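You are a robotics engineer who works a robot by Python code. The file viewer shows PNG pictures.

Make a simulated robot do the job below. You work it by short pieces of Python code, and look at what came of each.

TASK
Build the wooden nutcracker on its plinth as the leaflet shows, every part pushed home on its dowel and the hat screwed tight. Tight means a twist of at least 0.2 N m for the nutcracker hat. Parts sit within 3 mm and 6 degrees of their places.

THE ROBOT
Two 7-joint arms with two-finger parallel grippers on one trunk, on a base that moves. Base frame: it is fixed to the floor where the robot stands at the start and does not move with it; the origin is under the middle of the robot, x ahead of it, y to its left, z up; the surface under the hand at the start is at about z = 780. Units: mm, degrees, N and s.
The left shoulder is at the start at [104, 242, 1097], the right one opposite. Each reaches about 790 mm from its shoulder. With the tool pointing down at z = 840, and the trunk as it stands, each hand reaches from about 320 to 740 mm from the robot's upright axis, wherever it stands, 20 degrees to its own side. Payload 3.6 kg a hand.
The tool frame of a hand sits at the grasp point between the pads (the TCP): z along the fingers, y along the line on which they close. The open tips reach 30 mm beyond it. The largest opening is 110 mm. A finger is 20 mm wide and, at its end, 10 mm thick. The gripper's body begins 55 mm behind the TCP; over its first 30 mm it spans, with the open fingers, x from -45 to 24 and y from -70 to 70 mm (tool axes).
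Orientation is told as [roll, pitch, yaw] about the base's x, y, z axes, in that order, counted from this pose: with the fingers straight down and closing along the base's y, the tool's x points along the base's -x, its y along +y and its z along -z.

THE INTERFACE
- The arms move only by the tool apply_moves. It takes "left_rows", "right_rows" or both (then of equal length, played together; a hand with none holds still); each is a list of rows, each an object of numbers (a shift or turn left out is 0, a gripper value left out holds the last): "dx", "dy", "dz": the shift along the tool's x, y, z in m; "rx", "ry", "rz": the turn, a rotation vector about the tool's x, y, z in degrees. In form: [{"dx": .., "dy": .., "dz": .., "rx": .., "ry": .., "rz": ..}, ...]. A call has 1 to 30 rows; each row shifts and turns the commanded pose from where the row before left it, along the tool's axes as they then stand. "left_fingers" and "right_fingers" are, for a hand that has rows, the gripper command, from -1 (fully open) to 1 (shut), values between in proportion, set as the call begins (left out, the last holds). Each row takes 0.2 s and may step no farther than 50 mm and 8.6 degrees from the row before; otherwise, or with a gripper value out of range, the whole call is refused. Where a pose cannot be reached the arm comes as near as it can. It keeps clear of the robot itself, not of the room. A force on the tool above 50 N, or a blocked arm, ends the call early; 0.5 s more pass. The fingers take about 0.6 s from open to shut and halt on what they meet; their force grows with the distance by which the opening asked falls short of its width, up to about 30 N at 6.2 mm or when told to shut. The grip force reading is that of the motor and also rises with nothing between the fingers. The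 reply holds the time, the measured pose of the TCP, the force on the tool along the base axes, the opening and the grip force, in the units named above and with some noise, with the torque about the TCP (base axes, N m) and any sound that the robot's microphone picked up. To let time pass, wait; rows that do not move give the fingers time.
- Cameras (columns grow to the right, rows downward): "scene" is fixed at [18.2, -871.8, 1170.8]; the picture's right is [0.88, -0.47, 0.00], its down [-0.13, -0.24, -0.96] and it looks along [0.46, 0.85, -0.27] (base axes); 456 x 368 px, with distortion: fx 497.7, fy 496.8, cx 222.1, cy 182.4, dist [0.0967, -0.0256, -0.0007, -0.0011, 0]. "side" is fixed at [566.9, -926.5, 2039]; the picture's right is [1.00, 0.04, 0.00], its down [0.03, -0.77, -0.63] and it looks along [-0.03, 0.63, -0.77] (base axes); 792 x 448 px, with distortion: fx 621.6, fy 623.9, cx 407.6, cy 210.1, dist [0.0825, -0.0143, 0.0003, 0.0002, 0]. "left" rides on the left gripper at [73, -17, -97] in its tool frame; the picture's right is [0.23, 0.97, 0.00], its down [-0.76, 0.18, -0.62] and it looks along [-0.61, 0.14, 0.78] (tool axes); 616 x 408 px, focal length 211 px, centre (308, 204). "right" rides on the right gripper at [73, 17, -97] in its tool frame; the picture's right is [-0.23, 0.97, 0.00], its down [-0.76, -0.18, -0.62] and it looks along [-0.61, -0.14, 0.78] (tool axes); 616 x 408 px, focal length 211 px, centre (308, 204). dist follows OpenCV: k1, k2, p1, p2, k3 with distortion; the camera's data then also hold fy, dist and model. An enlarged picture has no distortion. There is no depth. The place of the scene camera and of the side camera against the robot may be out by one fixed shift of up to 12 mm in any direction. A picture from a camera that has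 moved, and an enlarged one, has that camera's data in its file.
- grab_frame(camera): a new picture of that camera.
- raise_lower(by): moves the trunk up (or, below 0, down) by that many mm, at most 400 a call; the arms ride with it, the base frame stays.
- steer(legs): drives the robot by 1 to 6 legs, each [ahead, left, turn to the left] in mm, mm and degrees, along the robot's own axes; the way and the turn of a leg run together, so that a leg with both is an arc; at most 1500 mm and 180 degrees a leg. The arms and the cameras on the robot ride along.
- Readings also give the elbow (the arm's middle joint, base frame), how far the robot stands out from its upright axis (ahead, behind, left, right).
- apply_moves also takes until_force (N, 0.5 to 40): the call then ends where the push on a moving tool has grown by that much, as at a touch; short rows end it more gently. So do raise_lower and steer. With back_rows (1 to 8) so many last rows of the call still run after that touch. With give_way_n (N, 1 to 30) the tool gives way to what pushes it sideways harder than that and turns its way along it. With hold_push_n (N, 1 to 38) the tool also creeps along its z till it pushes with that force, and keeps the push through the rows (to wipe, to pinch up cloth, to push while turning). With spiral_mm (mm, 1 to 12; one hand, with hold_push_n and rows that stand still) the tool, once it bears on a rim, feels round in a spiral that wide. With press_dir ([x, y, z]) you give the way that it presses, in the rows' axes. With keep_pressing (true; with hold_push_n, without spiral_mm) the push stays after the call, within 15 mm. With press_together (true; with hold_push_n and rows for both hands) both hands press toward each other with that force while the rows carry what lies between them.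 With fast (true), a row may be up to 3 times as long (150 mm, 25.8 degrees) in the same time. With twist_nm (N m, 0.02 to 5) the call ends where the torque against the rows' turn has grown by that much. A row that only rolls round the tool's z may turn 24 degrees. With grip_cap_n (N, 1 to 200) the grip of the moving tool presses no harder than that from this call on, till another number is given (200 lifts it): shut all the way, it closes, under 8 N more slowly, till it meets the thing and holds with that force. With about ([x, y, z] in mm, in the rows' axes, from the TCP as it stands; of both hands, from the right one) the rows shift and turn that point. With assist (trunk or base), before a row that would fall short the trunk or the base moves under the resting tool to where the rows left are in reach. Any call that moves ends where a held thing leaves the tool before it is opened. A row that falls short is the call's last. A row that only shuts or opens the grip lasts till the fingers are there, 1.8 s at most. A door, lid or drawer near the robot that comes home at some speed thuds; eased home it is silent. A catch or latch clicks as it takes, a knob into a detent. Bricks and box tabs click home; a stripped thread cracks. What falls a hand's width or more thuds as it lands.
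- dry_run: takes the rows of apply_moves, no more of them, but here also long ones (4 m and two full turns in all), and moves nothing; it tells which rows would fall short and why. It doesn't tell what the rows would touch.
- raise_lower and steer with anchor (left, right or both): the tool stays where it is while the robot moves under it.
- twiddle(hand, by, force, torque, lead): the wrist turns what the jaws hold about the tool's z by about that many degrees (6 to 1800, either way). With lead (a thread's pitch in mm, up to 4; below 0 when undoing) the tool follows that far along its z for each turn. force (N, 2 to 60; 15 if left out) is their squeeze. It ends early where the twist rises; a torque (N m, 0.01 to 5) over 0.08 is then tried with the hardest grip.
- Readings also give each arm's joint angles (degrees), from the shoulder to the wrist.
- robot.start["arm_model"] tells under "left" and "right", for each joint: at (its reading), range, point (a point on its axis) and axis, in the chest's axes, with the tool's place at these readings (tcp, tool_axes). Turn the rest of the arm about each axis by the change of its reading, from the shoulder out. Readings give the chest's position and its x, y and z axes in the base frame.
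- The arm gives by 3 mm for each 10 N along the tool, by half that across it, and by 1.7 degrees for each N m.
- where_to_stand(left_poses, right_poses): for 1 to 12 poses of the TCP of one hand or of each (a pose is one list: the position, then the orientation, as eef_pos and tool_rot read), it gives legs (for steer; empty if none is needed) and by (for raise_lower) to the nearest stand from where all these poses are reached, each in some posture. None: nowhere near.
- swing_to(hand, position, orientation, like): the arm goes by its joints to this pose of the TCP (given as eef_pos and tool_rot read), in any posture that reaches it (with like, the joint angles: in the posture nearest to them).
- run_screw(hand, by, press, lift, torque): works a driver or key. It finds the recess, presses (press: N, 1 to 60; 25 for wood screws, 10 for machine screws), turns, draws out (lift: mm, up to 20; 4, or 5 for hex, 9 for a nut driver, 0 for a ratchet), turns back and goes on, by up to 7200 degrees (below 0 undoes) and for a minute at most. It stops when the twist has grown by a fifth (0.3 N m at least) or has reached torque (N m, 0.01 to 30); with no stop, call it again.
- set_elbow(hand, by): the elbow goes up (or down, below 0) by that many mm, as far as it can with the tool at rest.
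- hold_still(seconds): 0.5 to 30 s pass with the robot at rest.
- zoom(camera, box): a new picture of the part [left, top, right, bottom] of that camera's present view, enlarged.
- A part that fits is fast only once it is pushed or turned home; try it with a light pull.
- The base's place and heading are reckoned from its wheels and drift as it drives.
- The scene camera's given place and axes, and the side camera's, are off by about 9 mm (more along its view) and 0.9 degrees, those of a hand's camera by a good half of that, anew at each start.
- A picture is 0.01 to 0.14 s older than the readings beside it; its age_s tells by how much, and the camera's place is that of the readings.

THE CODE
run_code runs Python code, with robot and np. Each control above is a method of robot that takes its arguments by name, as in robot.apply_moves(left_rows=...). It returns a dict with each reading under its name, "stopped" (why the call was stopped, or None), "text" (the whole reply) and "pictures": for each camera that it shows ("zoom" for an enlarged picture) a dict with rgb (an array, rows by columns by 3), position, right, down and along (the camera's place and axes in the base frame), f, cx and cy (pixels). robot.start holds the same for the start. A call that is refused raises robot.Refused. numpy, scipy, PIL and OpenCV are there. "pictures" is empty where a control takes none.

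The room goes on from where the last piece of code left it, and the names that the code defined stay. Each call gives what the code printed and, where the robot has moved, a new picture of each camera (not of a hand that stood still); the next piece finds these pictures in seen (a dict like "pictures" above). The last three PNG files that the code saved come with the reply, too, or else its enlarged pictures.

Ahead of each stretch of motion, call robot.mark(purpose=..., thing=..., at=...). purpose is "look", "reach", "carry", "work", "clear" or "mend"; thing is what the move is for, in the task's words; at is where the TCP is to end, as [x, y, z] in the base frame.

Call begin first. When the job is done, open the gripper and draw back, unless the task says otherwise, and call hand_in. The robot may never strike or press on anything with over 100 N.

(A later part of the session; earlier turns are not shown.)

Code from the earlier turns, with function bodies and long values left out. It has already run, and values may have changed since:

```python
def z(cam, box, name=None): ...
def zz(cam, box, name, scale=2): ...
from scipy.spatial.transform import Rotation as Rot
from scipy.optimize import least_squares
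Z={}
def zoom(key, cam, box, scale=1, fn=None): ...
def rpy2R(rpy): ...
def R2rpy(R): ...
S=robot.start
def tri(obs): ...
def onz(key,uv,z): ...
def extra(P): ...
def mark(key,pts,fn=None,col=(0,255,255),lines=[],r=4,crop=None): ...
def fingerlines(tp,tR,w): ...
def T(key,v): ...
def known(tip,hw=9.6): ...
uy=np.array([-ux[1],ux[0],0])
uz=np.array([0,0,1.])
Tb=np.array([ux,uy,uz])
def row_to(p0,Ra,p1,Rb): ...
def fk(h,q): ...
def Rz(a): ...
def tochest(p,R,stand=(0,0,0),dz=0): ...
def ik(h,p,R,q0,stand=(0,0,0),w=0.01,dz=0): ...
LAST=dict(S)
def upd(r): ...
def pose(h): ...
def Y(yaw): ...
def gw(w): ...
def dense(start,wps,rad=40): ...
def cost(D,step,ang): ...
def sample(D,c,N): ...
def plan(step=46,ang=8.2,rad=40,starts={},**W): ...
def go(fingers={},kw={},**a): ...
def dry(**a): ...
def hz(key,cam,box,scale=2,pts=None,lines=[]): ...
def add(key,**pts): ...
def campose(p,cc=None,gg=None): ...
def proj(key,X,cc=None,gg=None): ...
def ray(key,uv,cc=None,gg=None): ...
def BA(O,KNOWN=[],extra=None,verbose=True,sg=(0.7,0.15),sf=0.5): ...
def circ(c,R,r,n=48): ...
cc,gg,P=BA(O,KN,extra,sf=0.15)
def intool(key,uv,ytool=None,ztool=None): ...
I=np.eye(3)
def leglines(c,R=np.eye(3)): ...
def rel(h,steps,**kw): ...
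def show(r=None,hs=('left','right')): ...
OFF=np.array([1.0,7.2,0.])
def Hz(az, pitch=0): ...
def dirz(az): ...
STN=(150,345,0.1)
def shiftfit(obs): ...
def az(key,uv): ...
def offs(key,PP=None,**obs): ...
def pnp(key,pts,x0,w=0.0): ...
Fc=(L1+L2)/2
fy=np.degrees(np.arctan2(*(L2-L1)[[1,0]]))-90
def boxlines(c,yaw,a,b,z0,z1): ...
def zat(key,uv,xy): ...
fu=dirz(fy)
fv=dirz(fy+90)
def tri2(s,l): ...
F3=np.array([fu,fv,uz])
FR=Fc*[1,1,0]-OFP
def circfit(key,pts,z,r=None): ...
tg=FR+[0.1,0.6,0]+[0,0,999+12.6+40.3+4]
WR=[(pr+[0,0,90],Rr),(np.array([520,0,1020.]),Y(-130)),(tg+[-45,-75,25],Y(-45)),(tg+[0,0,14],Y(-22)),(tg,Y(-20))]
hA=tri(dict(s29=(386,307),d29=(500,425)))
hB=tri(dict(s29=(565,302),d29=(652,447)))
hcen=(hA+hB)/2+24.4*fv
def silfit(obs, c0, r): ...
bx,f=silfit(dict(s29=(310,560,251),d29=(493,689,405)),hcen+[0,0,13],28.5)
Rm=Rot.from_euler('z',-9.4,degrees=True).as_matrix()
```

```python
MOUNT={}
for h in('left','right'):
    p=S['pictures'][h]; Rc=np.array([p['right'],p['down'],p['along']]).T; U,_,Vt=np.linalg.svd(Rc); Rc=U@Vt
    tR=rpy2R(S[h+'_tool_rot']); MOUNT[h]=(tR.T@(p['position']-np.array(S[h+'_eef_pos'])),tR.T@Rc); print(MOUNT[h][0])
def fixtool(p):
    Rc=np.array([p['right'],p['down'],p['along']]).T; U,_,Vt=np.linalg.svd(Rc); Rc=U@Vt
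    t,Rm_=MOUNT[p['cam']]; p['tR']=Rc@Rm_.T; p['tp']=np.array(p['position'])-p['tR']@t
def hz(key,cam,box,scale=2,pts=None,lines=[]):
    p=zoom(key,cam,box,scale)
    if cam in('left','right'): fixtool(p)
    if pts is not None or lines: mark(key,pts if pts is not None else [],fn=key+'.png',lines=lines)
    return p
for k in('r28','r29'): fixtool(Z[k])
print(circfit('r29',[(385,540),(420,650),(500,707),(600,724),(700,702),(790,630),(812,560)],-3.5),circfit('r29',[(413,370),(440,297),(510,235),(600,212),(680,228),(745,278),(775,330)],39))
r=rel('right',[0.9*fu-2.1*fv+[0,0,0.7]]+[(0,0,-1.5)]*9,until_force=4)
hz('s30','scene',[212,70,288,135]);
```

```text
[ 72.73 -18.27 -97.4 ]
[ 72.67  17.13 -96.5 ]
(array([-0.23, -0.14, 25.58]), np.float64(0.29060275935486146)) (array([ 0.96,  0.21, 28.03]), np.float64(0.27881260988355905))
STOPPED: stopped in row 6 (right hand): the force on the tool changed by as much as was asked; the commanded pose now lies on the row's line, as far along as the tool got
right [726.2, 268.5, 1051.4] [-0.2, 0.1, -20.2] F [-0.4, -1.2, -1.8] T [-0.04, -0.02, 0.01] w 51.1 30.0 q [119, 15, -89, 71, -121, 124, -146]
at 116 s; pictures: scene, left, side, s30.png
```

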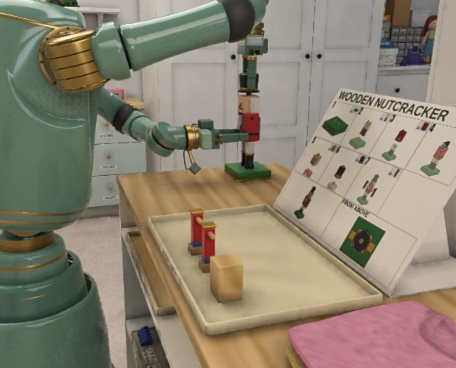

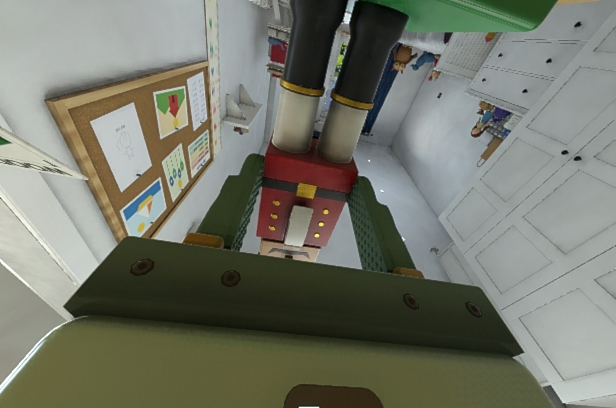

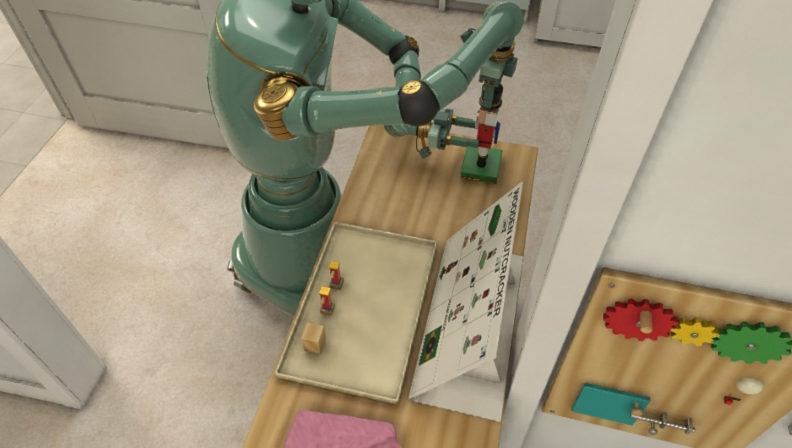

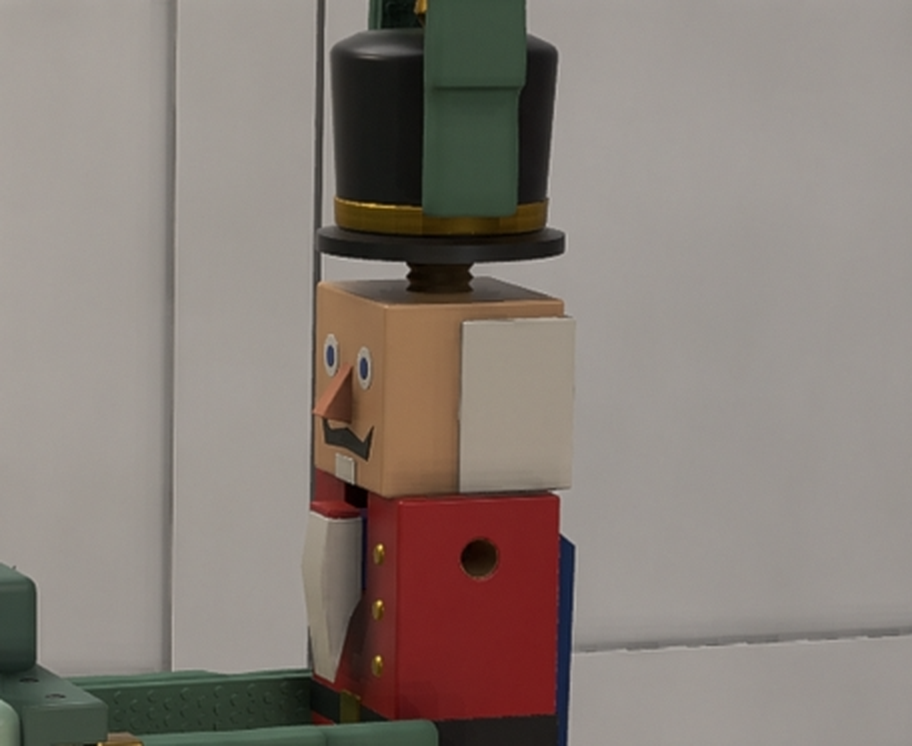

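```python
robot.mark(purpose='work',thing='screw the hat on',at=[726.,269.,1041.])
def turn(deg,stepd=23,**kw):
    n=int(np.ceil(abs(deg)/stepd))+1; w=np.ones(n); w[0]=w[-1]=.5; w=w/w.sum()*deg
    r=upd(robot.apply_moves(right_rows=[dict(rz=float(a)) for a in w],**kw)); show(r); return r
r=turn(290,hold_push_n=3,twist_nm=0.12)
print([l for l in r['text'].split('\n') if 'allow' in l])
hz('s31','scene',[212,70,288,135]);
```

```text
left [685.0, 277.1, 897.2] [-157.6, -89.5, 146.8] F [-0.6, 0.1, 2.9] T [-0.04, -0.07, -0.01] w 60.0 29.9 q [64, 8, -91, 102, -9, -99, 119]
right [727.4, 268.9, 1049.4] [-0.2, -0.1, 50.1] F [1.5, -0.9, 1.4] T [-0.09, -0.14, 0.03] w 51.1 30.0 q [103, 12, -63, 71, -165, 155, 121]
["right joints allow a turn about the tool's z of: [50.0, -320.0]"]
at 119 s; pictures: scene, right, left, side, s31.png
```

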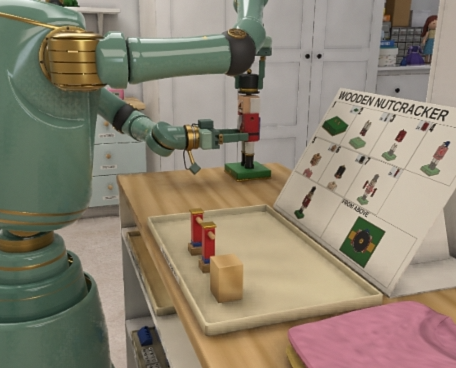

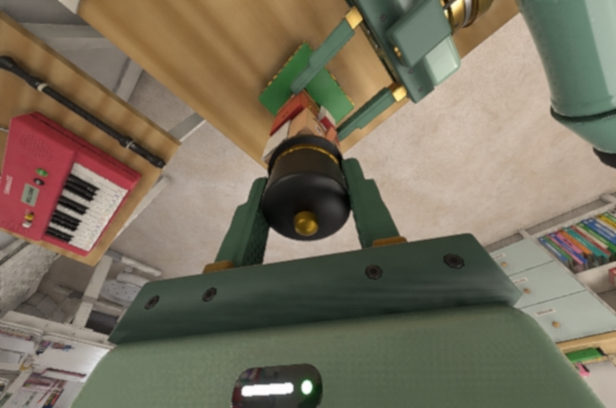

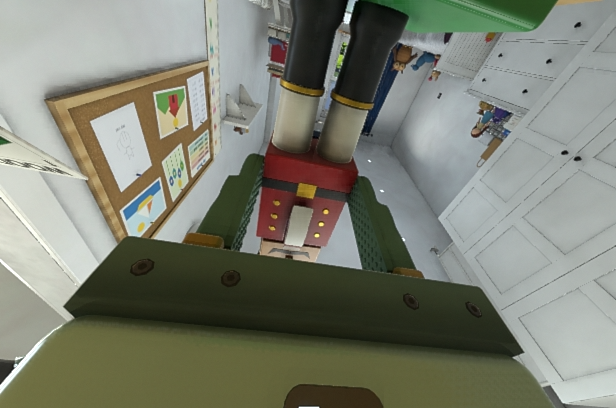

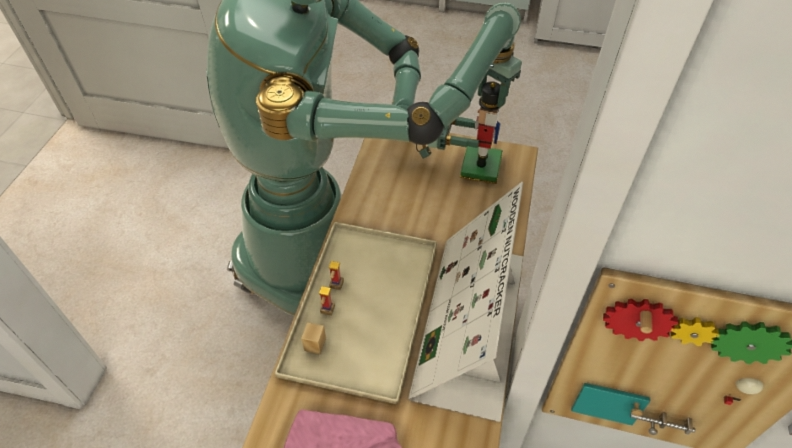

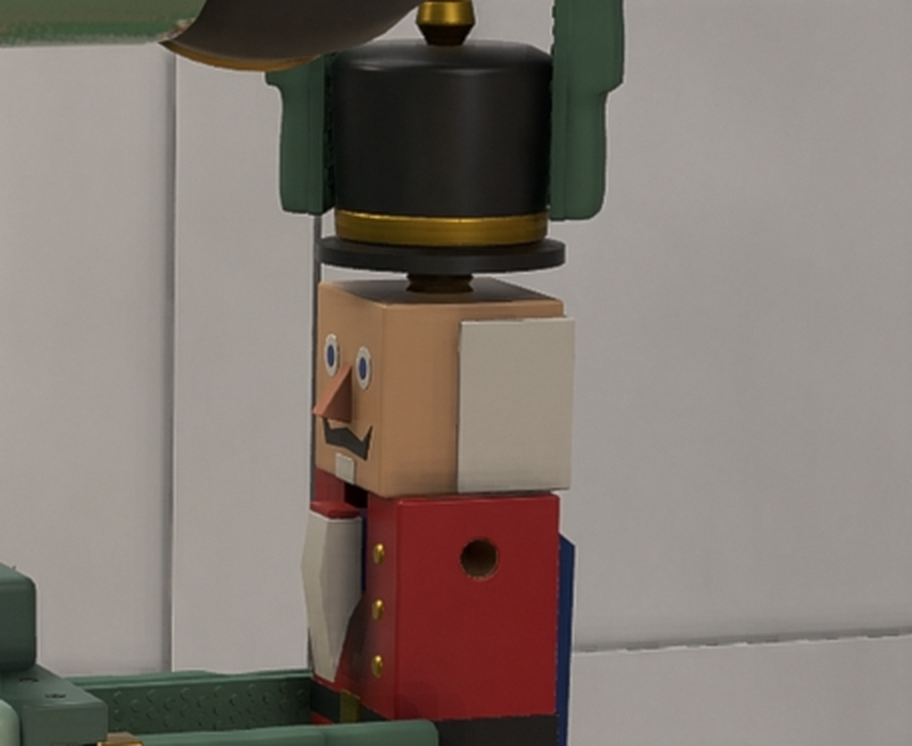

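```python
def back(deg):
    r=upd(robot.apply_moves(right_rows=[{}],right_fingers=gw(63)))
    n=int(np.ceil(abs(deg)/23))+1; w=np.ones(n); w[0]=w[-1]=.5; w=w/w.sum()*deg
    r=upd(robot.apply_moves(right_rows=[dict(rz=float(-a)) for a in w])); show(r,['right'])
    return r
def grip(cap):
    r=upd(robot.apply_moves(right_rows=[{}],right_fingers=1,grip_cap_n=cap)); show(r,['right']); return r
r=back(305); grip(12); r=turn(290,hold_push_n=3,twist_nm=0.12)
hz('s32','scene',[212,70,288,135])
if not r['stopped']:
    r=back(290); grip(12); r=turn(290,hold_push_n=3,twist_nm=0.12)
    hz('s33','scene',[212,70,288,135])
```

```text
right [726.5, 270.3, 1048.6] [-0.2, 0.2, -4.8] F [0.4, 0.6, 0.2] T [0.0, -0.01, 0.03] w 63.3 0.0 q [126, 14, -103, 71, -103, 112, -157]
right [726.5, 269.7, 1048.9] [-0.1, 0.2, -4.7] F [0.8, -0.3, 1.0] T [0.01, 0.01, 0.01] w 51.3 9.8 q [126, 14, -103, 71, -103, 112, -157]
left [685.0, 277.0, 897.2] [-159.5, -89.6, 148.6] F [-0.5, 1.5, 2.8] T [-0.02, -0.13, 0.0] w 60.0 29.6 q [64, 8, -91, 102, -9, -99, 119]
right [726.3, 268.6, 1045.2] [-0.2, 0.0, 65.3] F [1.1, -0.9, 2.0] T [-0.01, -0.06, 0.03] w 51.3 10.1 q [114, 15, -82, 72, -130, 129, 126]
right [725.6, 270.4, 1046.0] [0.2, 0.0, -4.6] F [0.1, -0.5, -0.4] T [-0.02, 0.02, -0.04] w 62.7 0.1 q [127, 14, -106, 72, -100, 108, -156]
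right [725.3, 269.7, 1045.4] [0.0, 0.1, -4.7] F [-0.3, 0.1, -0.3] T [-0.02, 0.01, -0.02] w 51.6 10.9 q [127, 14, -106, 72, -100, 108, -156]
left [685.0, 277.1, 897.2] [-155.7, -89.5, 144.7] F [-1.0, 0.6, 2.4] T [-0.11, -0.11, -0.02] w 60.0 30.3 q [64, 8, -91, 101, -9, -99, 120]
right [725.4, 270.1, 1041.4] [-0.1, 0.3, 65.1] F [-0.2, -1.6, 1.6] T [-0.05, -0.07, 0.05] w 51.6 10.4 q [117, 15, -89, 72, -121, 122, 130]
at 136 s; pictures: scene, right, side, s32.png, s33.png
```

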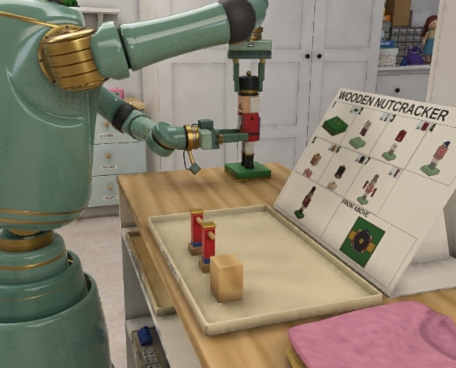

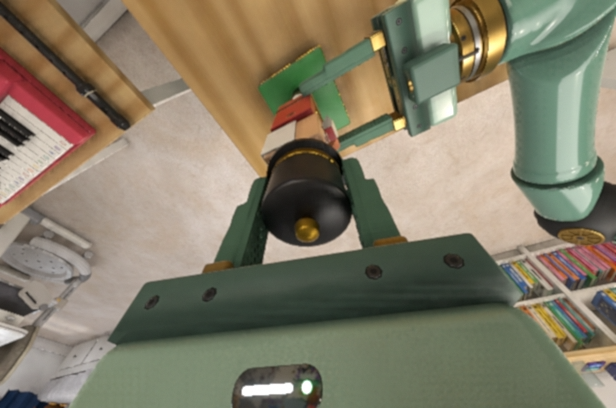

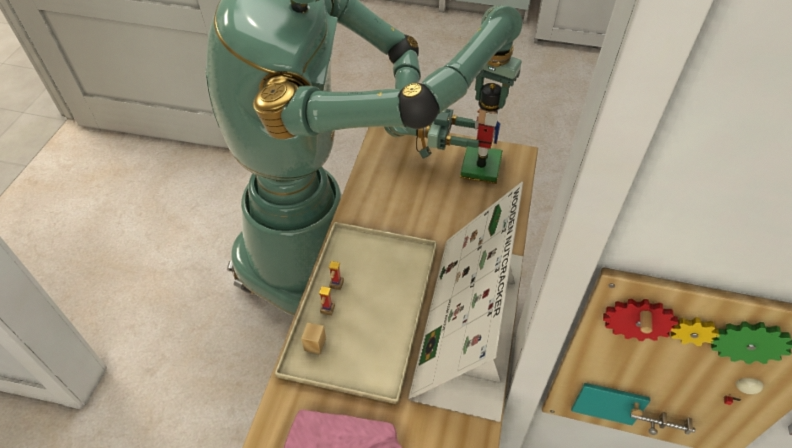

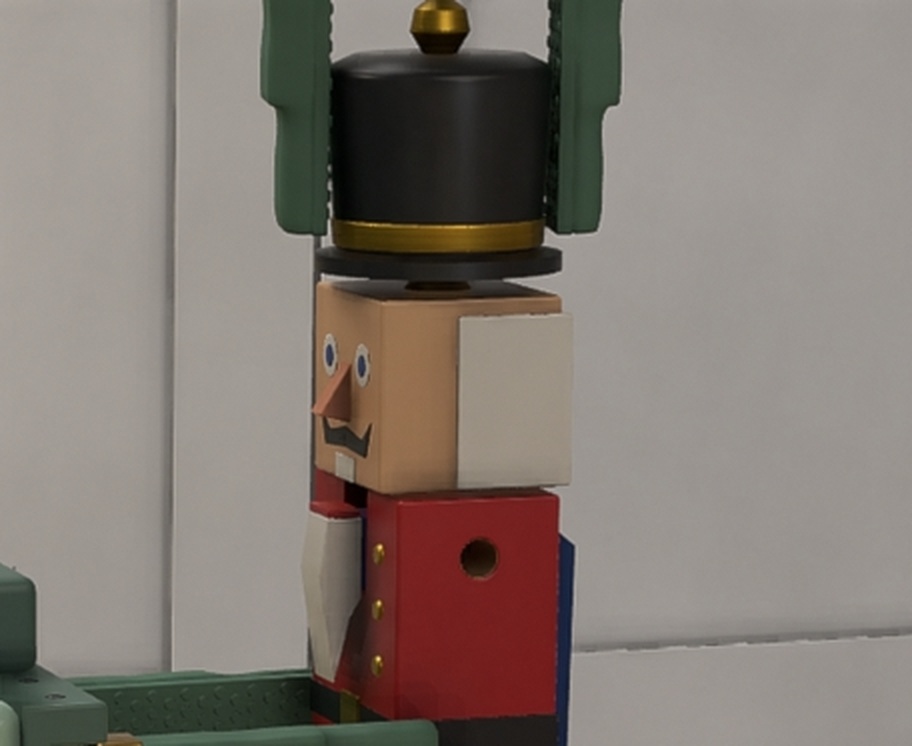

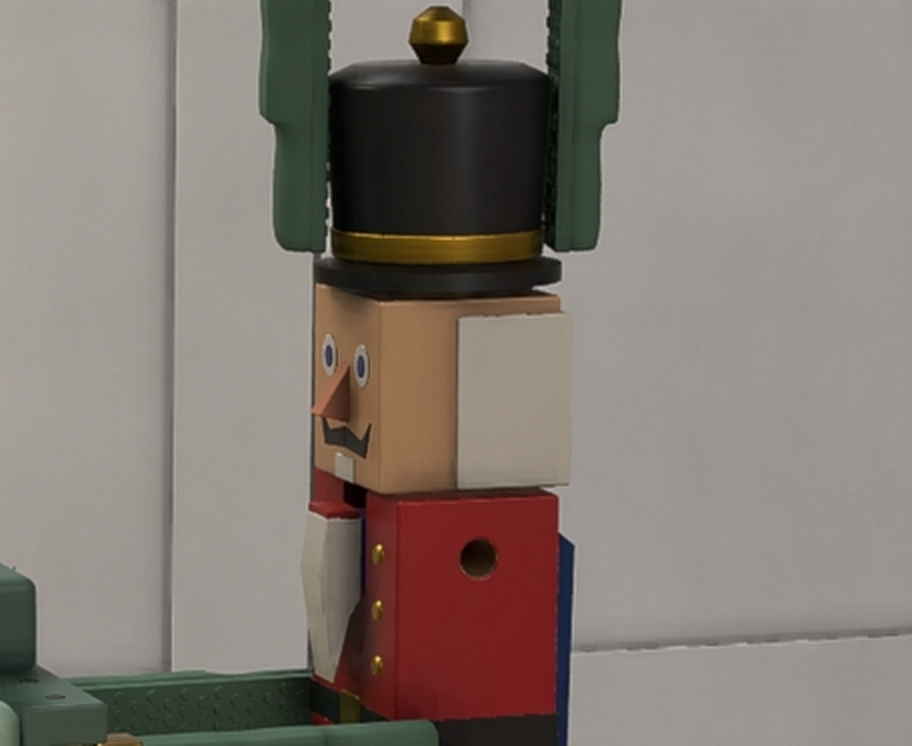

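```python
def back(deg,shift=(0,0,0)):
    r=upd(robot.apply_moves(right_rows=[{}],right_fingers=gw(63)))
    n=int(np.ceil(abs(deg)/23))+1; w=np.ones(n); w[0]=w[-1]=.5; w=w/w.sum()*deg
    rows=[dict(rz=float(-a)) for a in w]
    d=pose('right')[1].T@np.array(shift,float)/1000
    w0=min(w[0],8.0); rows=[dict(dx=float(d[0]),dy=float(d[1]),dz=float(d[2]),rz=float(-w0))]+([dict(rz=float(-(w[0]-w0)-w[1]/2)),dict(rz=float(-w[1]/2))])+rows[2:]
    r=upd(robot.apply_moves(right_rows=rows)); show(r,['right'])
    return r
r=back(295,(0.3,-1.0,3)); grip(12); r=turn(300,stepd=20,hold_push_n=3,twist_nm=0.1)
hz('s34','scene',[212,70,288,135]);
```

```text
right [726.4, 269.7, 1043.2] [0.1, 0.2, 0.4] F [0.7, -0.9, 0.2] T [0.02, -0.01, 0.02] w 63.5 0.1 q [128, 14, -108, 71, -97, 106, -161]
right [726.5, 269.4, 1042.8] [0.1, 0.2, 0.2] F [-0.6, 0.4, 0.8] T [0.01, 0.0, -0.03] w 51.9 9.5 q [128, 14, -108, 71, -97, 106, -161]
STOPPED: stopped in row 12 (right hand): the torque grew by the amount asked; the commanded pose is now the measured one
left [685.3, 276.8, 897.3] [-155.2, -89.7, 144.6] F [-1.0, -1.1, 2.6] T [-0.02, -0.06, 0.13] w 60.0 30.0 q [64, 8, -91, 101, -9, -99, 120]
right [726.1, 269.0, 1041.1] [-0.1, -0.3, 164.5] F [-0.7, -0.7, -0.1] T [-0.06, 0.02, -0.22] w 52.0 9.3 q [124, 15, -101, 71, -105, 112, 34]
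at 144 s; pictures: scene, right, side, s34.png
```

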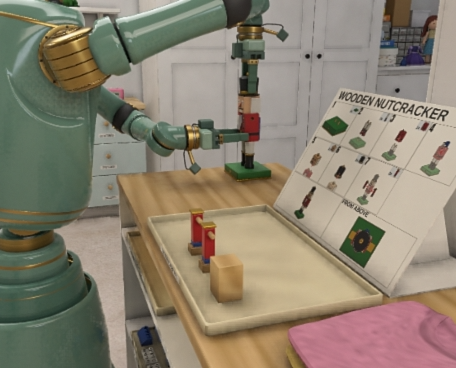

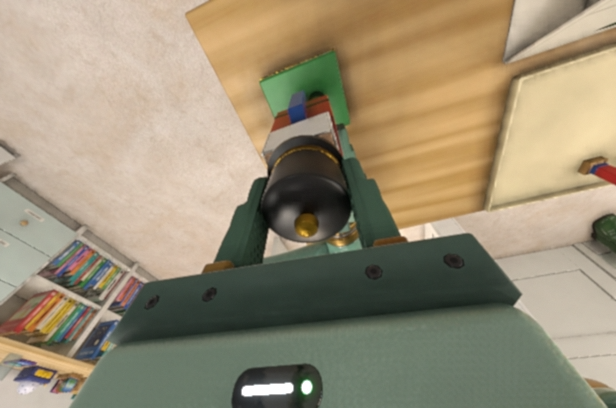

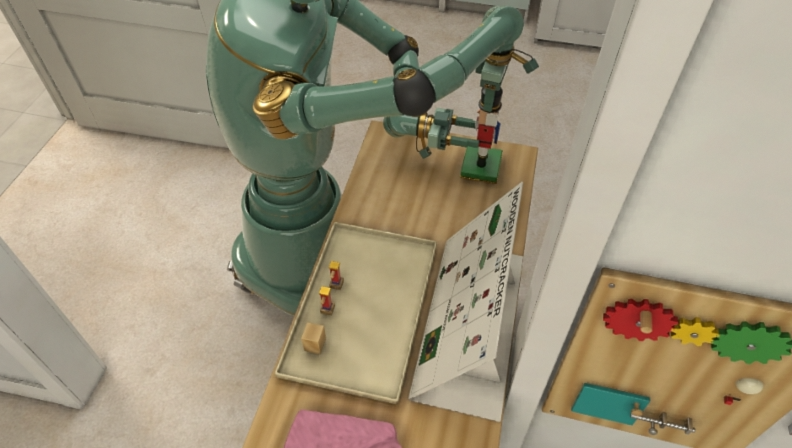

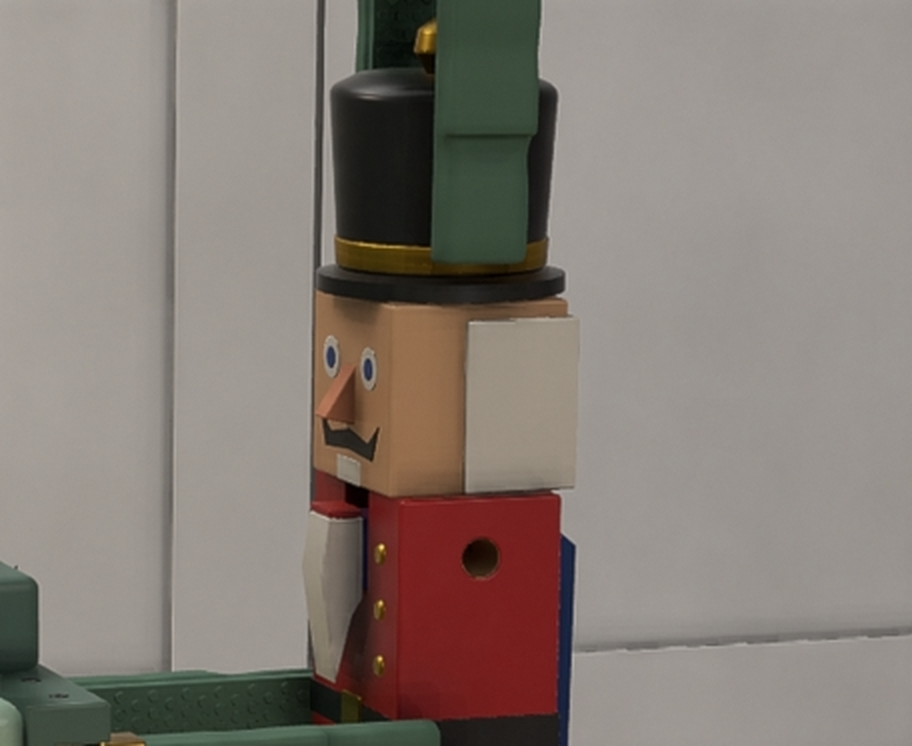

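```python
robot.mark(purpose='work',thing='tighten the hat',at=[726.,269.,1041.])
r=upd(robot.apply_moves(right_rows=[dict(rz=1.0)],right_fingers=1,grip_cap_n=22)); show(r)
def tstep(a,still=3):
    r=upd(robot.apply_moves(right_rows=[dict(rz=a)]+[{}]*still)); 
    print(a,'yaw',LAST['right_tool_rot'][2],'Tz',LAST['right_ft_torque'][2],'left Tz',LAST['left_ft_torque'][2],'F',LAST['right_ft_force'],LAST['right_finger_force'],r['stopped'],[l for l in r['text'].split('\n') if 'heard' in l]); return LAST['right_ft_torque'][2]
t=tstep(3.0)
for i in range(3):
    if t>0.2: break
    t=tstep(2.0)
hz('s35','scene',[212,70,288,135]);
```

```text
left [685.2, 276.9, 897.3] [-163.7, -89.7, 152.8] F [-0.4, -0.4, 1.9] T [-0.04, -0.01, 0.04] w 60.0 30.2 q [64, 8, -91, 101, -9, -99, 120]
right [726.2, 269.3, 1041.4] [-0.1, -0.3, 163.7] F [0.2, 0.2, -0.1] T [0.01, 0.04, -0.03] w 51.6 17.4 q [124, 15, -101, 71, -105, 112, 35]
3.0 yaw 160.9 Tz 0.14 left Tz -0.1 F [-0.1, -0.5, 0.6] 17.5 None []
2.0 yaw 159.1 Tz 0.21 left Tz -0.19 F [-0.1, -1.0, -0.8] 17.7 None []
at 147 s; pictures: scene, right, left, side, s35.png
```

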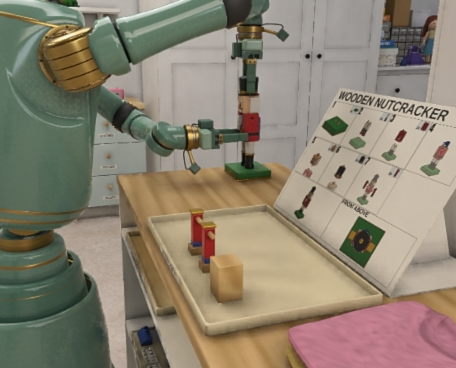

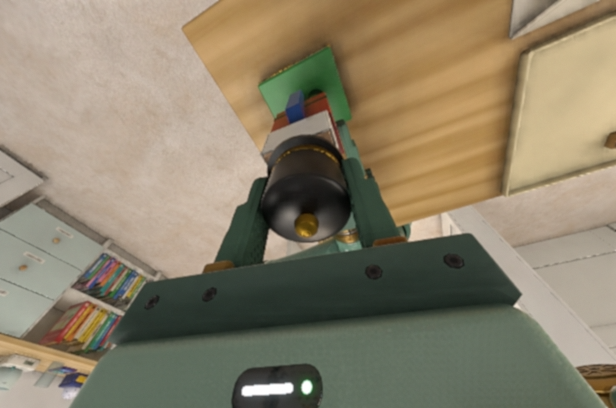

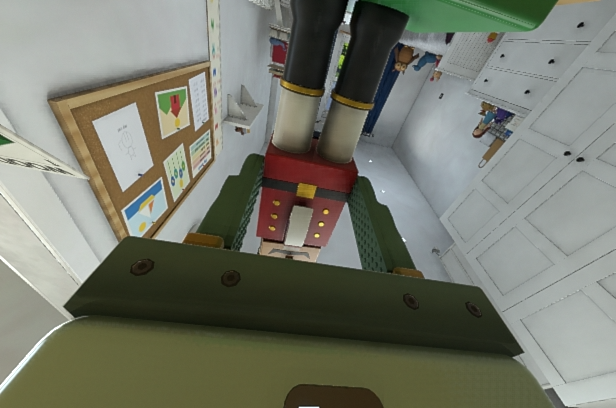

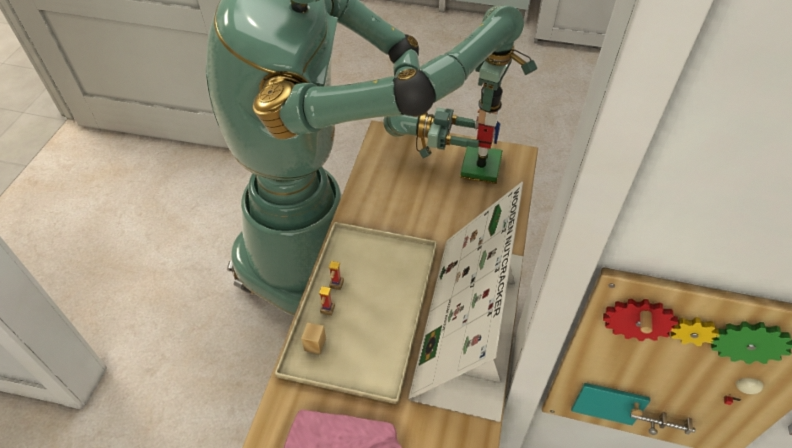

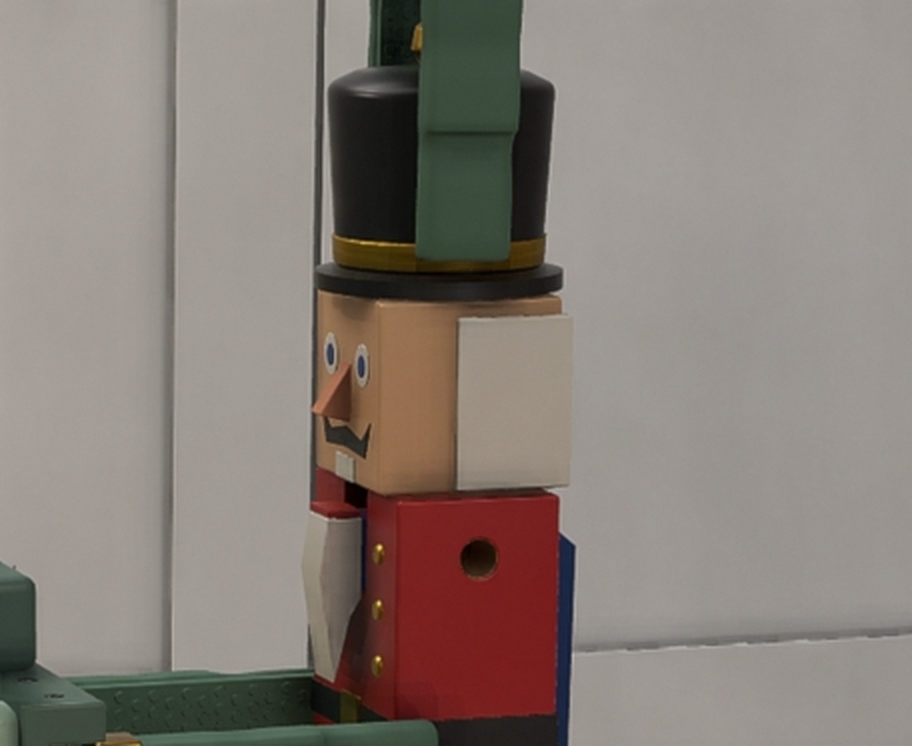

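```python
r=upd(robot.apply_moves(right_rows=[dict(dz=0.002,rz=2.0)]+[{}]*3)); show(r); t=LAST['right_ft_torque'][2]
for i in range(4):
    if t>0.29: break
    t=tstep(2.5)
hz('s35','scene',[212,70,288,135]);
```

```text
left [685.1, 277.1, 897.2] [-164.3, -89.7, 153.1] F [0.3, 0.1, 3.6] T [0.0, -0.04, -0.18] w 60.0 30.0 q [64, 9, -92, 102, -9, -98, 120]
right [725.9, 269.3, 1041.6] [0.1, -0.5, 157.1] F [-0.6, 0.1, 3.3] T [0.03, -0.02, 0.26] w 51.0 17.3 q [124, 15, -101, 71, -105, 112, 41]
2.5 yaw 154.5 Tz 0.29 left Tz -0.21 F [-0.4, 0.5, 2.5] 17.0 None []
2.5 yaw 151.8 Tz 0.35 left Tz -0.25 F [1.2, -0.1, 1.4] 17.4 None []
at 149 s; pictures: scene, right, side, s35.png
```

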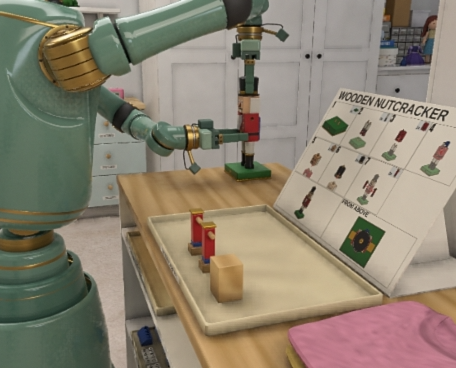

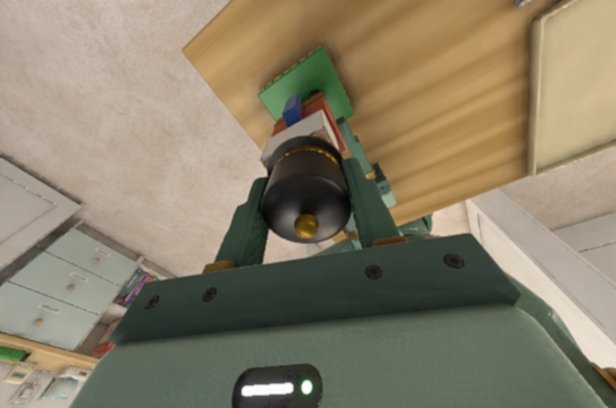

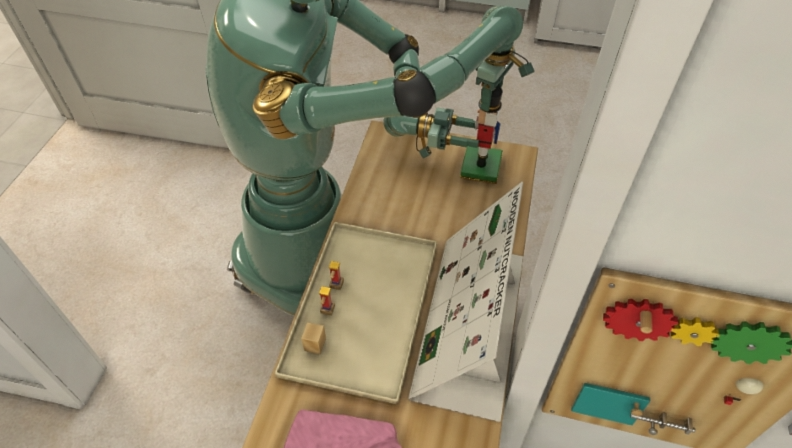

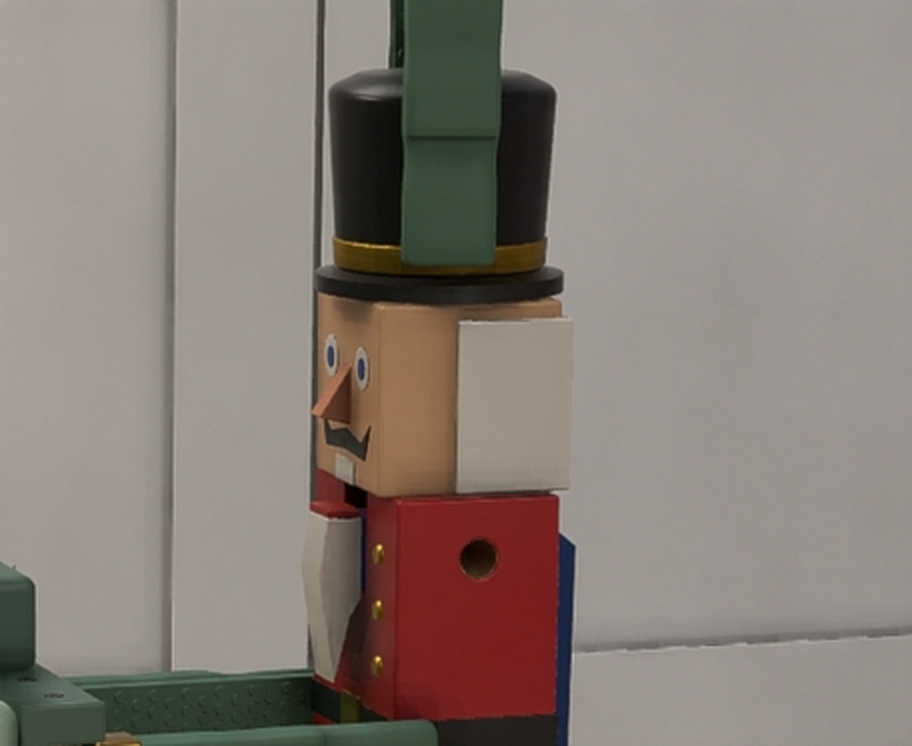

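```python
t=tstep(-2.6)
L=boxlines(Fc,fy,21.9,24.8,956,999.6)+boxlines(Fc,fy,20,30,881,956)
hz('s36','scene',[212,70,288,135],lines=L); hz('r36','right',[235,60,385,200]); hz('l36','left',[235,120,385,265]);
```

```text
-2.6 yaw 154.2 Tz -0.05 left Tz 0.0 F [-0.4, 0.0, 2.2] 17.4 None []
at 150 s; pictures: scene, left, side, s36.png, r36.png, l36.png
```

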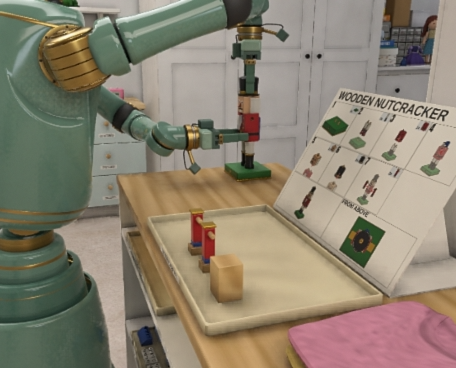

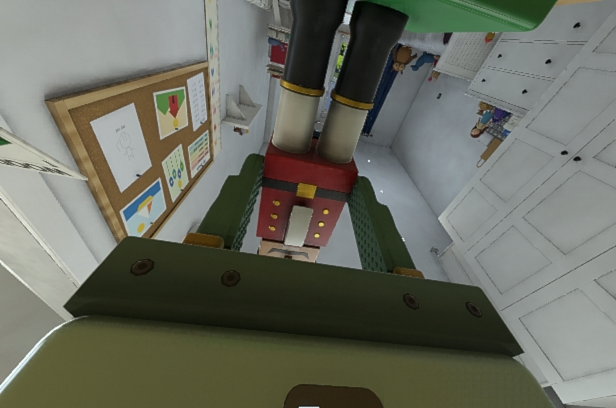

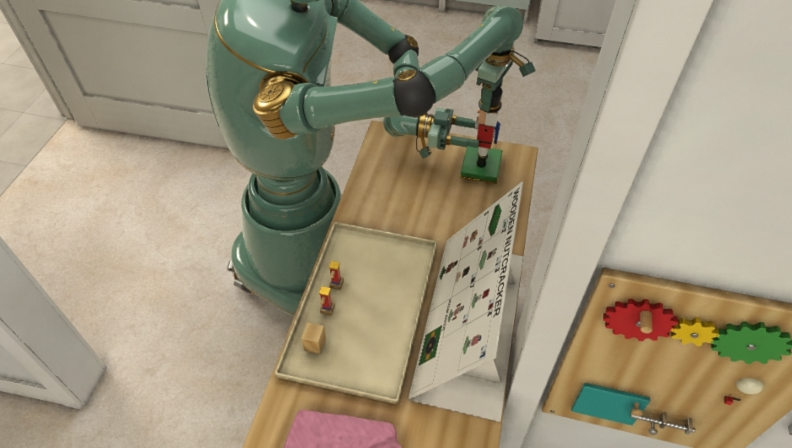

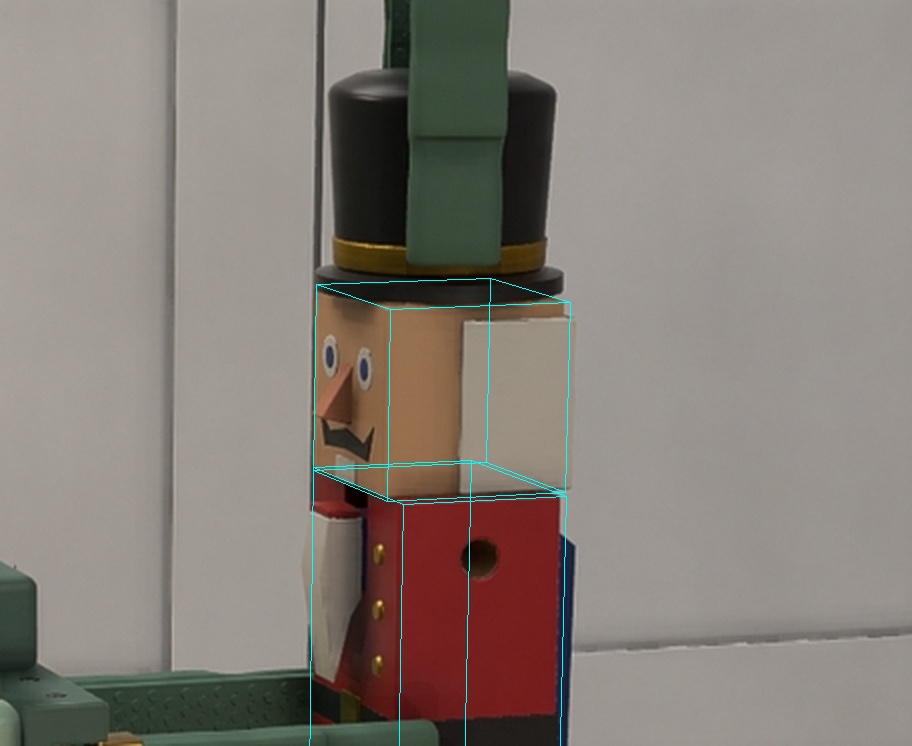

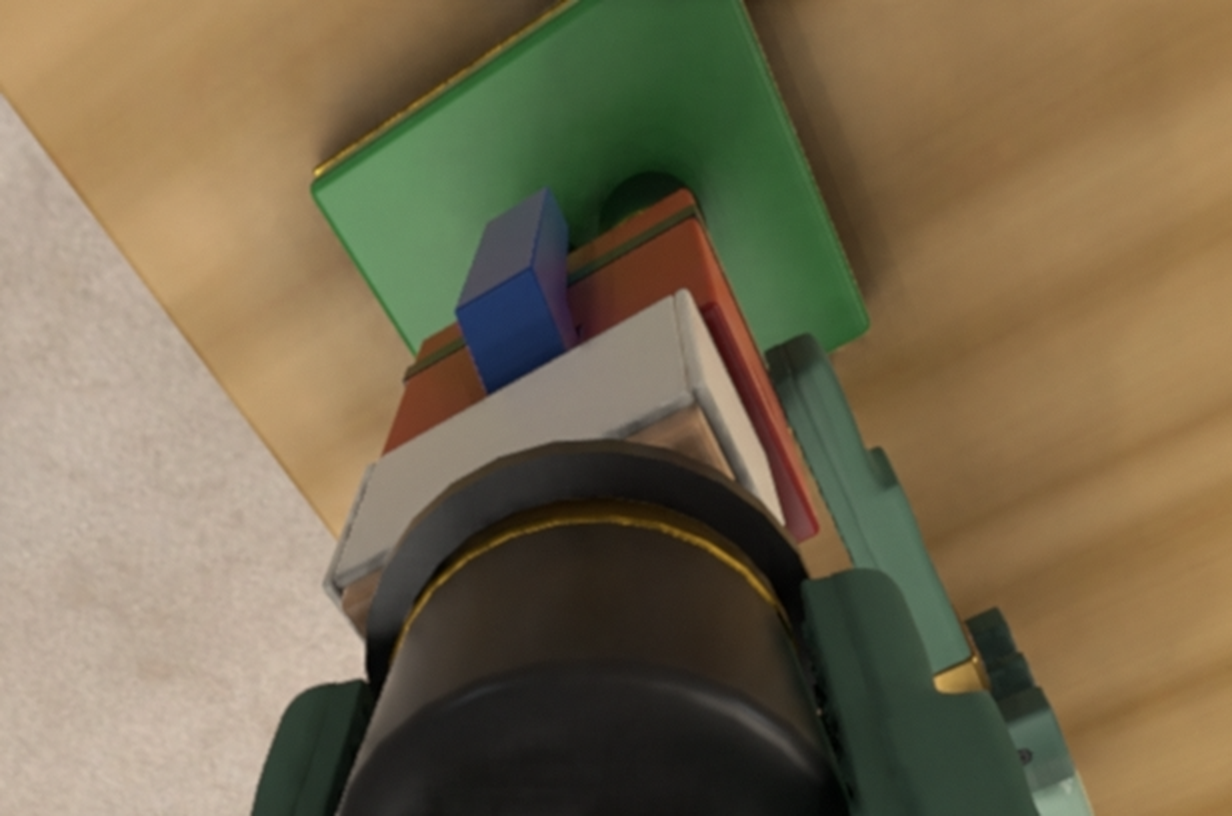

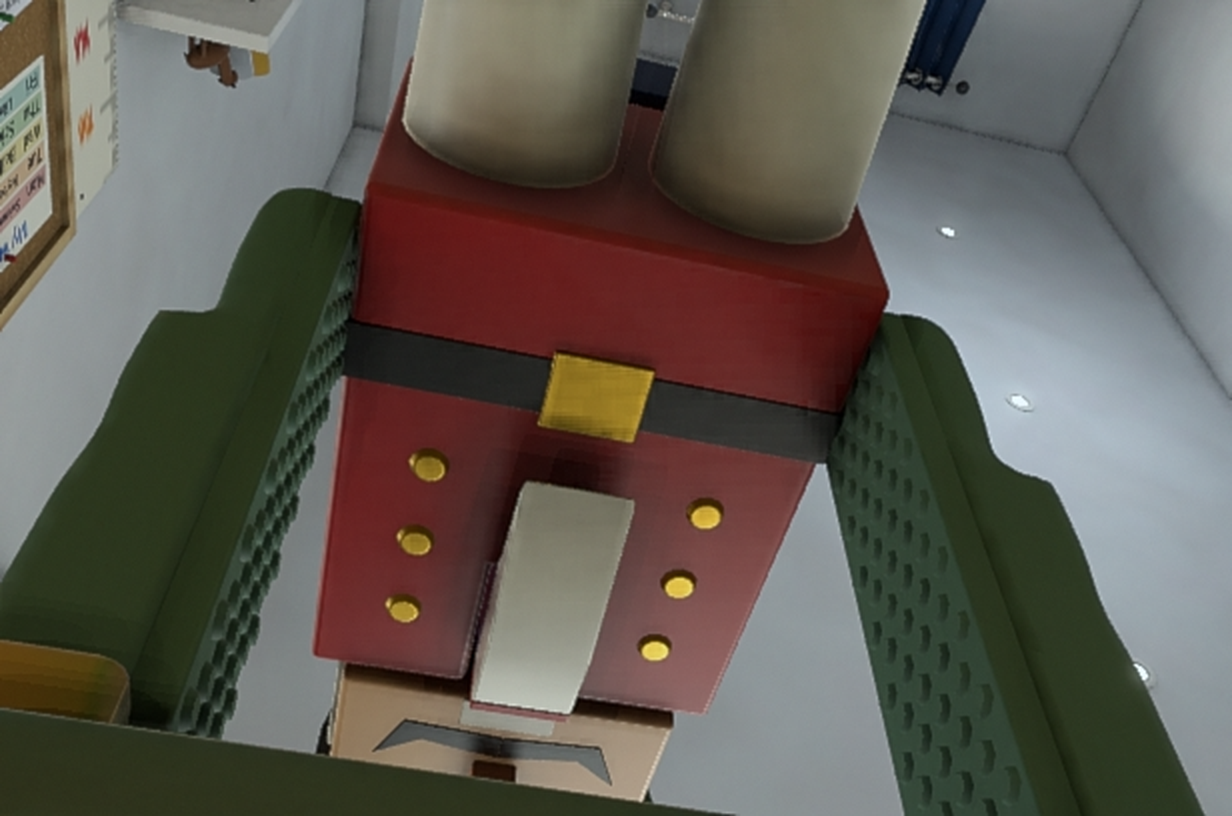

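```python
e2=(P['a2mm']+P['a2pm']+P['a2mp']+P['a2pp'])/4; e1=(P['a1mm']+P['a1pm']+P['a1mp']+P['a1pp'])/4
print(e1,e2)
for e,pre in((e1,'a1'),(e2,'a2')):
    for n in('mm','pm','mp','pp','tip'): print(pre+n,Tb@(P[pre+n]-e))
for nm,o,e in(('cuff mm',dict(sc_c=(181,283),r1_b=(350,210)),e2),('cuff pm',dict(sd_a=(295,578),r1_b=(347,290)),e2),('cuff mp',dict(sc_c=(156,255),r1_b=(432,178),l_j=(1052,686)),e2),
 ('dowel base2',dict(r1_b=(447,290),sc_a=(259,512),sd_a=(245,496)),e2),('dowel base1',dict(r1_b=(953,160),sc_a=(150,378),sd_a=(324,285)),e1),
 ('red top mm1',dict(r1_b=(1030,88),sc_a=(102,337)),e1),('red top pm1',dict(r1_b=(972,230),sc_a=(190,328)),e1)):
    print(nm,Tb@(tri(o)-e))
def Rarm(out,th):
    # out: level unit vector from the figure outward; camera on the outer side
    z=-np.sin(np.radians(th))*out-np.cos(np.radians(th))*uz; x=np.cos(np.radians(th))*out-np.sin(np.radians(th))*uz
    return np.array([x,np.cross(z,x),z]).T
q=np.array(LAST['right_joint angles'])
for th in(30,35,40,45):
  for lat in(40,62):
    R=Rarm(fv,th); p=FR+fv*lat+[0,0,922]-30*R[:,2]
    qq,e,el=ik('right',p,R,np.array([120,10,-100,40,-100,110,-60.]),STN,w=0.003,dz=3); print(th,lat,qq.round(),round(e,1),el.round())
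for th in(35,45,55):
    R=Rarm(-fv,th); p=FR-fv*40+[0,0,925]-30*R[:,2]
    qq,e,el=ik('right',p,R,np.array([100,20,-80,90,-130,100,110.]),STN,w=0.003,dz=3); print('near',th,qq.round(),round(e,1),el.round())
    R=Rarm(uy,th); p=e1-OFF+[0,0,-30]-30*R[:,2]
    qq,e,el=ik('right',p,R,np.array([100,110,-100,130,-130,100,-90.]),STN,w=0.003,dz=3); print('pick1',th,qq.round(),round(e,1),el.round())
    p=e2-OFF+[0,0,-30]-30*R[:,2]
    qq,e,el=ik('right',p,R,np.array([100,110,-100,130,-130,100,-90.]),STN,w=0.003,dz=3); print('pick2',th,qq.round(),round(e,1),el.round())
```

```text
[ 374.93 -130.22  862.57] [ 362.5  -198.92  862.87]
a1mm [-10.4   -9.58  -0.15]
a1pm [10.43 -9.52  0.22]
a1mp [-10.59   9.37  -0.26]
a1pp [10.56  9.73  0.19]
a1tip [ -0.1  -26.01 -11.39]
a2mm [-10.47  -9.53  -0.09]
a2pm [10.59 -9.45  0.05]
a2mp [-10.54   9.48  -0.1 ]
a2pp [10.42  9.51  0.14]
a2tip [ -0.2  -25.72 -12.11]
cuff mm [ -8.37  -9.36 -55.11]
cuff pm [  7.6   -6.75 -62.16]
cuff mp [ -8.83   6.1  -56.45]
dowel base2 [ -0.06 -11.14 -12.58]
dowel base1 [ -0.09 -10.88 -12.04]
red top mm1 [-8.5  -8.06 -4.33]
red top pm1 [ 8.51 -8.31 -4.34]
30 40 [ 115.  -18. -119.   35. -123.  135.  -84.] 0.0 [ 542.  223. 1142.]
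30 62 [ 106.  -23.  -95.   22. -164.  150. -101.] 3.2 [ 530.  253. 1110.]
35 40 [ 107.  -23. -103.   22. -163.  155. -106.] 0.2 [ 530.  253. 1108.]
35 62 [ 107.  -23.  -99.   24. -164.  152. -101.] 12.1 [ 530.  253. 1109.]
40 40 [ 107.  -23. -107.   24. -164.  158. -107.] 8.9 [ 531.  252. 1108.]
40 62 [ 107.  -23. -103.   27. -164.  155. -102.] 21.2 [ 530.  253. 1109.]
45 40 [ 107.  -23. -111.   27. -164.  159. -107.] 17.8 [ 531.  252. 1108.]
45 62 [ 107.  -23. -107.   29. -164.  156. -102.] 30.5 [ 531.  252. 1110.]
near 35 [  85.   43.  -62.   97. -112.   90.  124.] 0.0 [ 493.  -87. 1033.]
pick1 35 [   6.  114.  -33.  144. -146.   98.  -49.] 28.4 [ 293. -188. 1207.]
pick2 35 [  54.  117.  -80.  144. -160.   96.  -65.] 0.0 [ 181. -186. 1193.]
near 45 [  76.   45.  -55.   98. -106.   82.  121.] 0.0 [ 474.  -99. 1005.]
pick1 45 [ -24.  109.   -6.  144. -164.  124.  -50.] 27.6 [ 337. -192. 1160.]
pick2 45 [   5.  120.  -45.  144. -162.   94.  -40.] 5.9 [ 296. -177. 1231.]
near 55 [ 67.  46. -47.  98. -99.  76. 116.] 0.0 [ 454. -103.  977.]
pick1 55 [ -47.  123.    7.  144. -164.  127.  -34.] 18.6 [ 419. -156. 1159.]
pick2 55 [ -28.  129.  -25.  144. -164.   99.  -22.] 3.3 [ 396. -147. 1222.]
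at 150 s; pictures: none, as the robot has not moved
```

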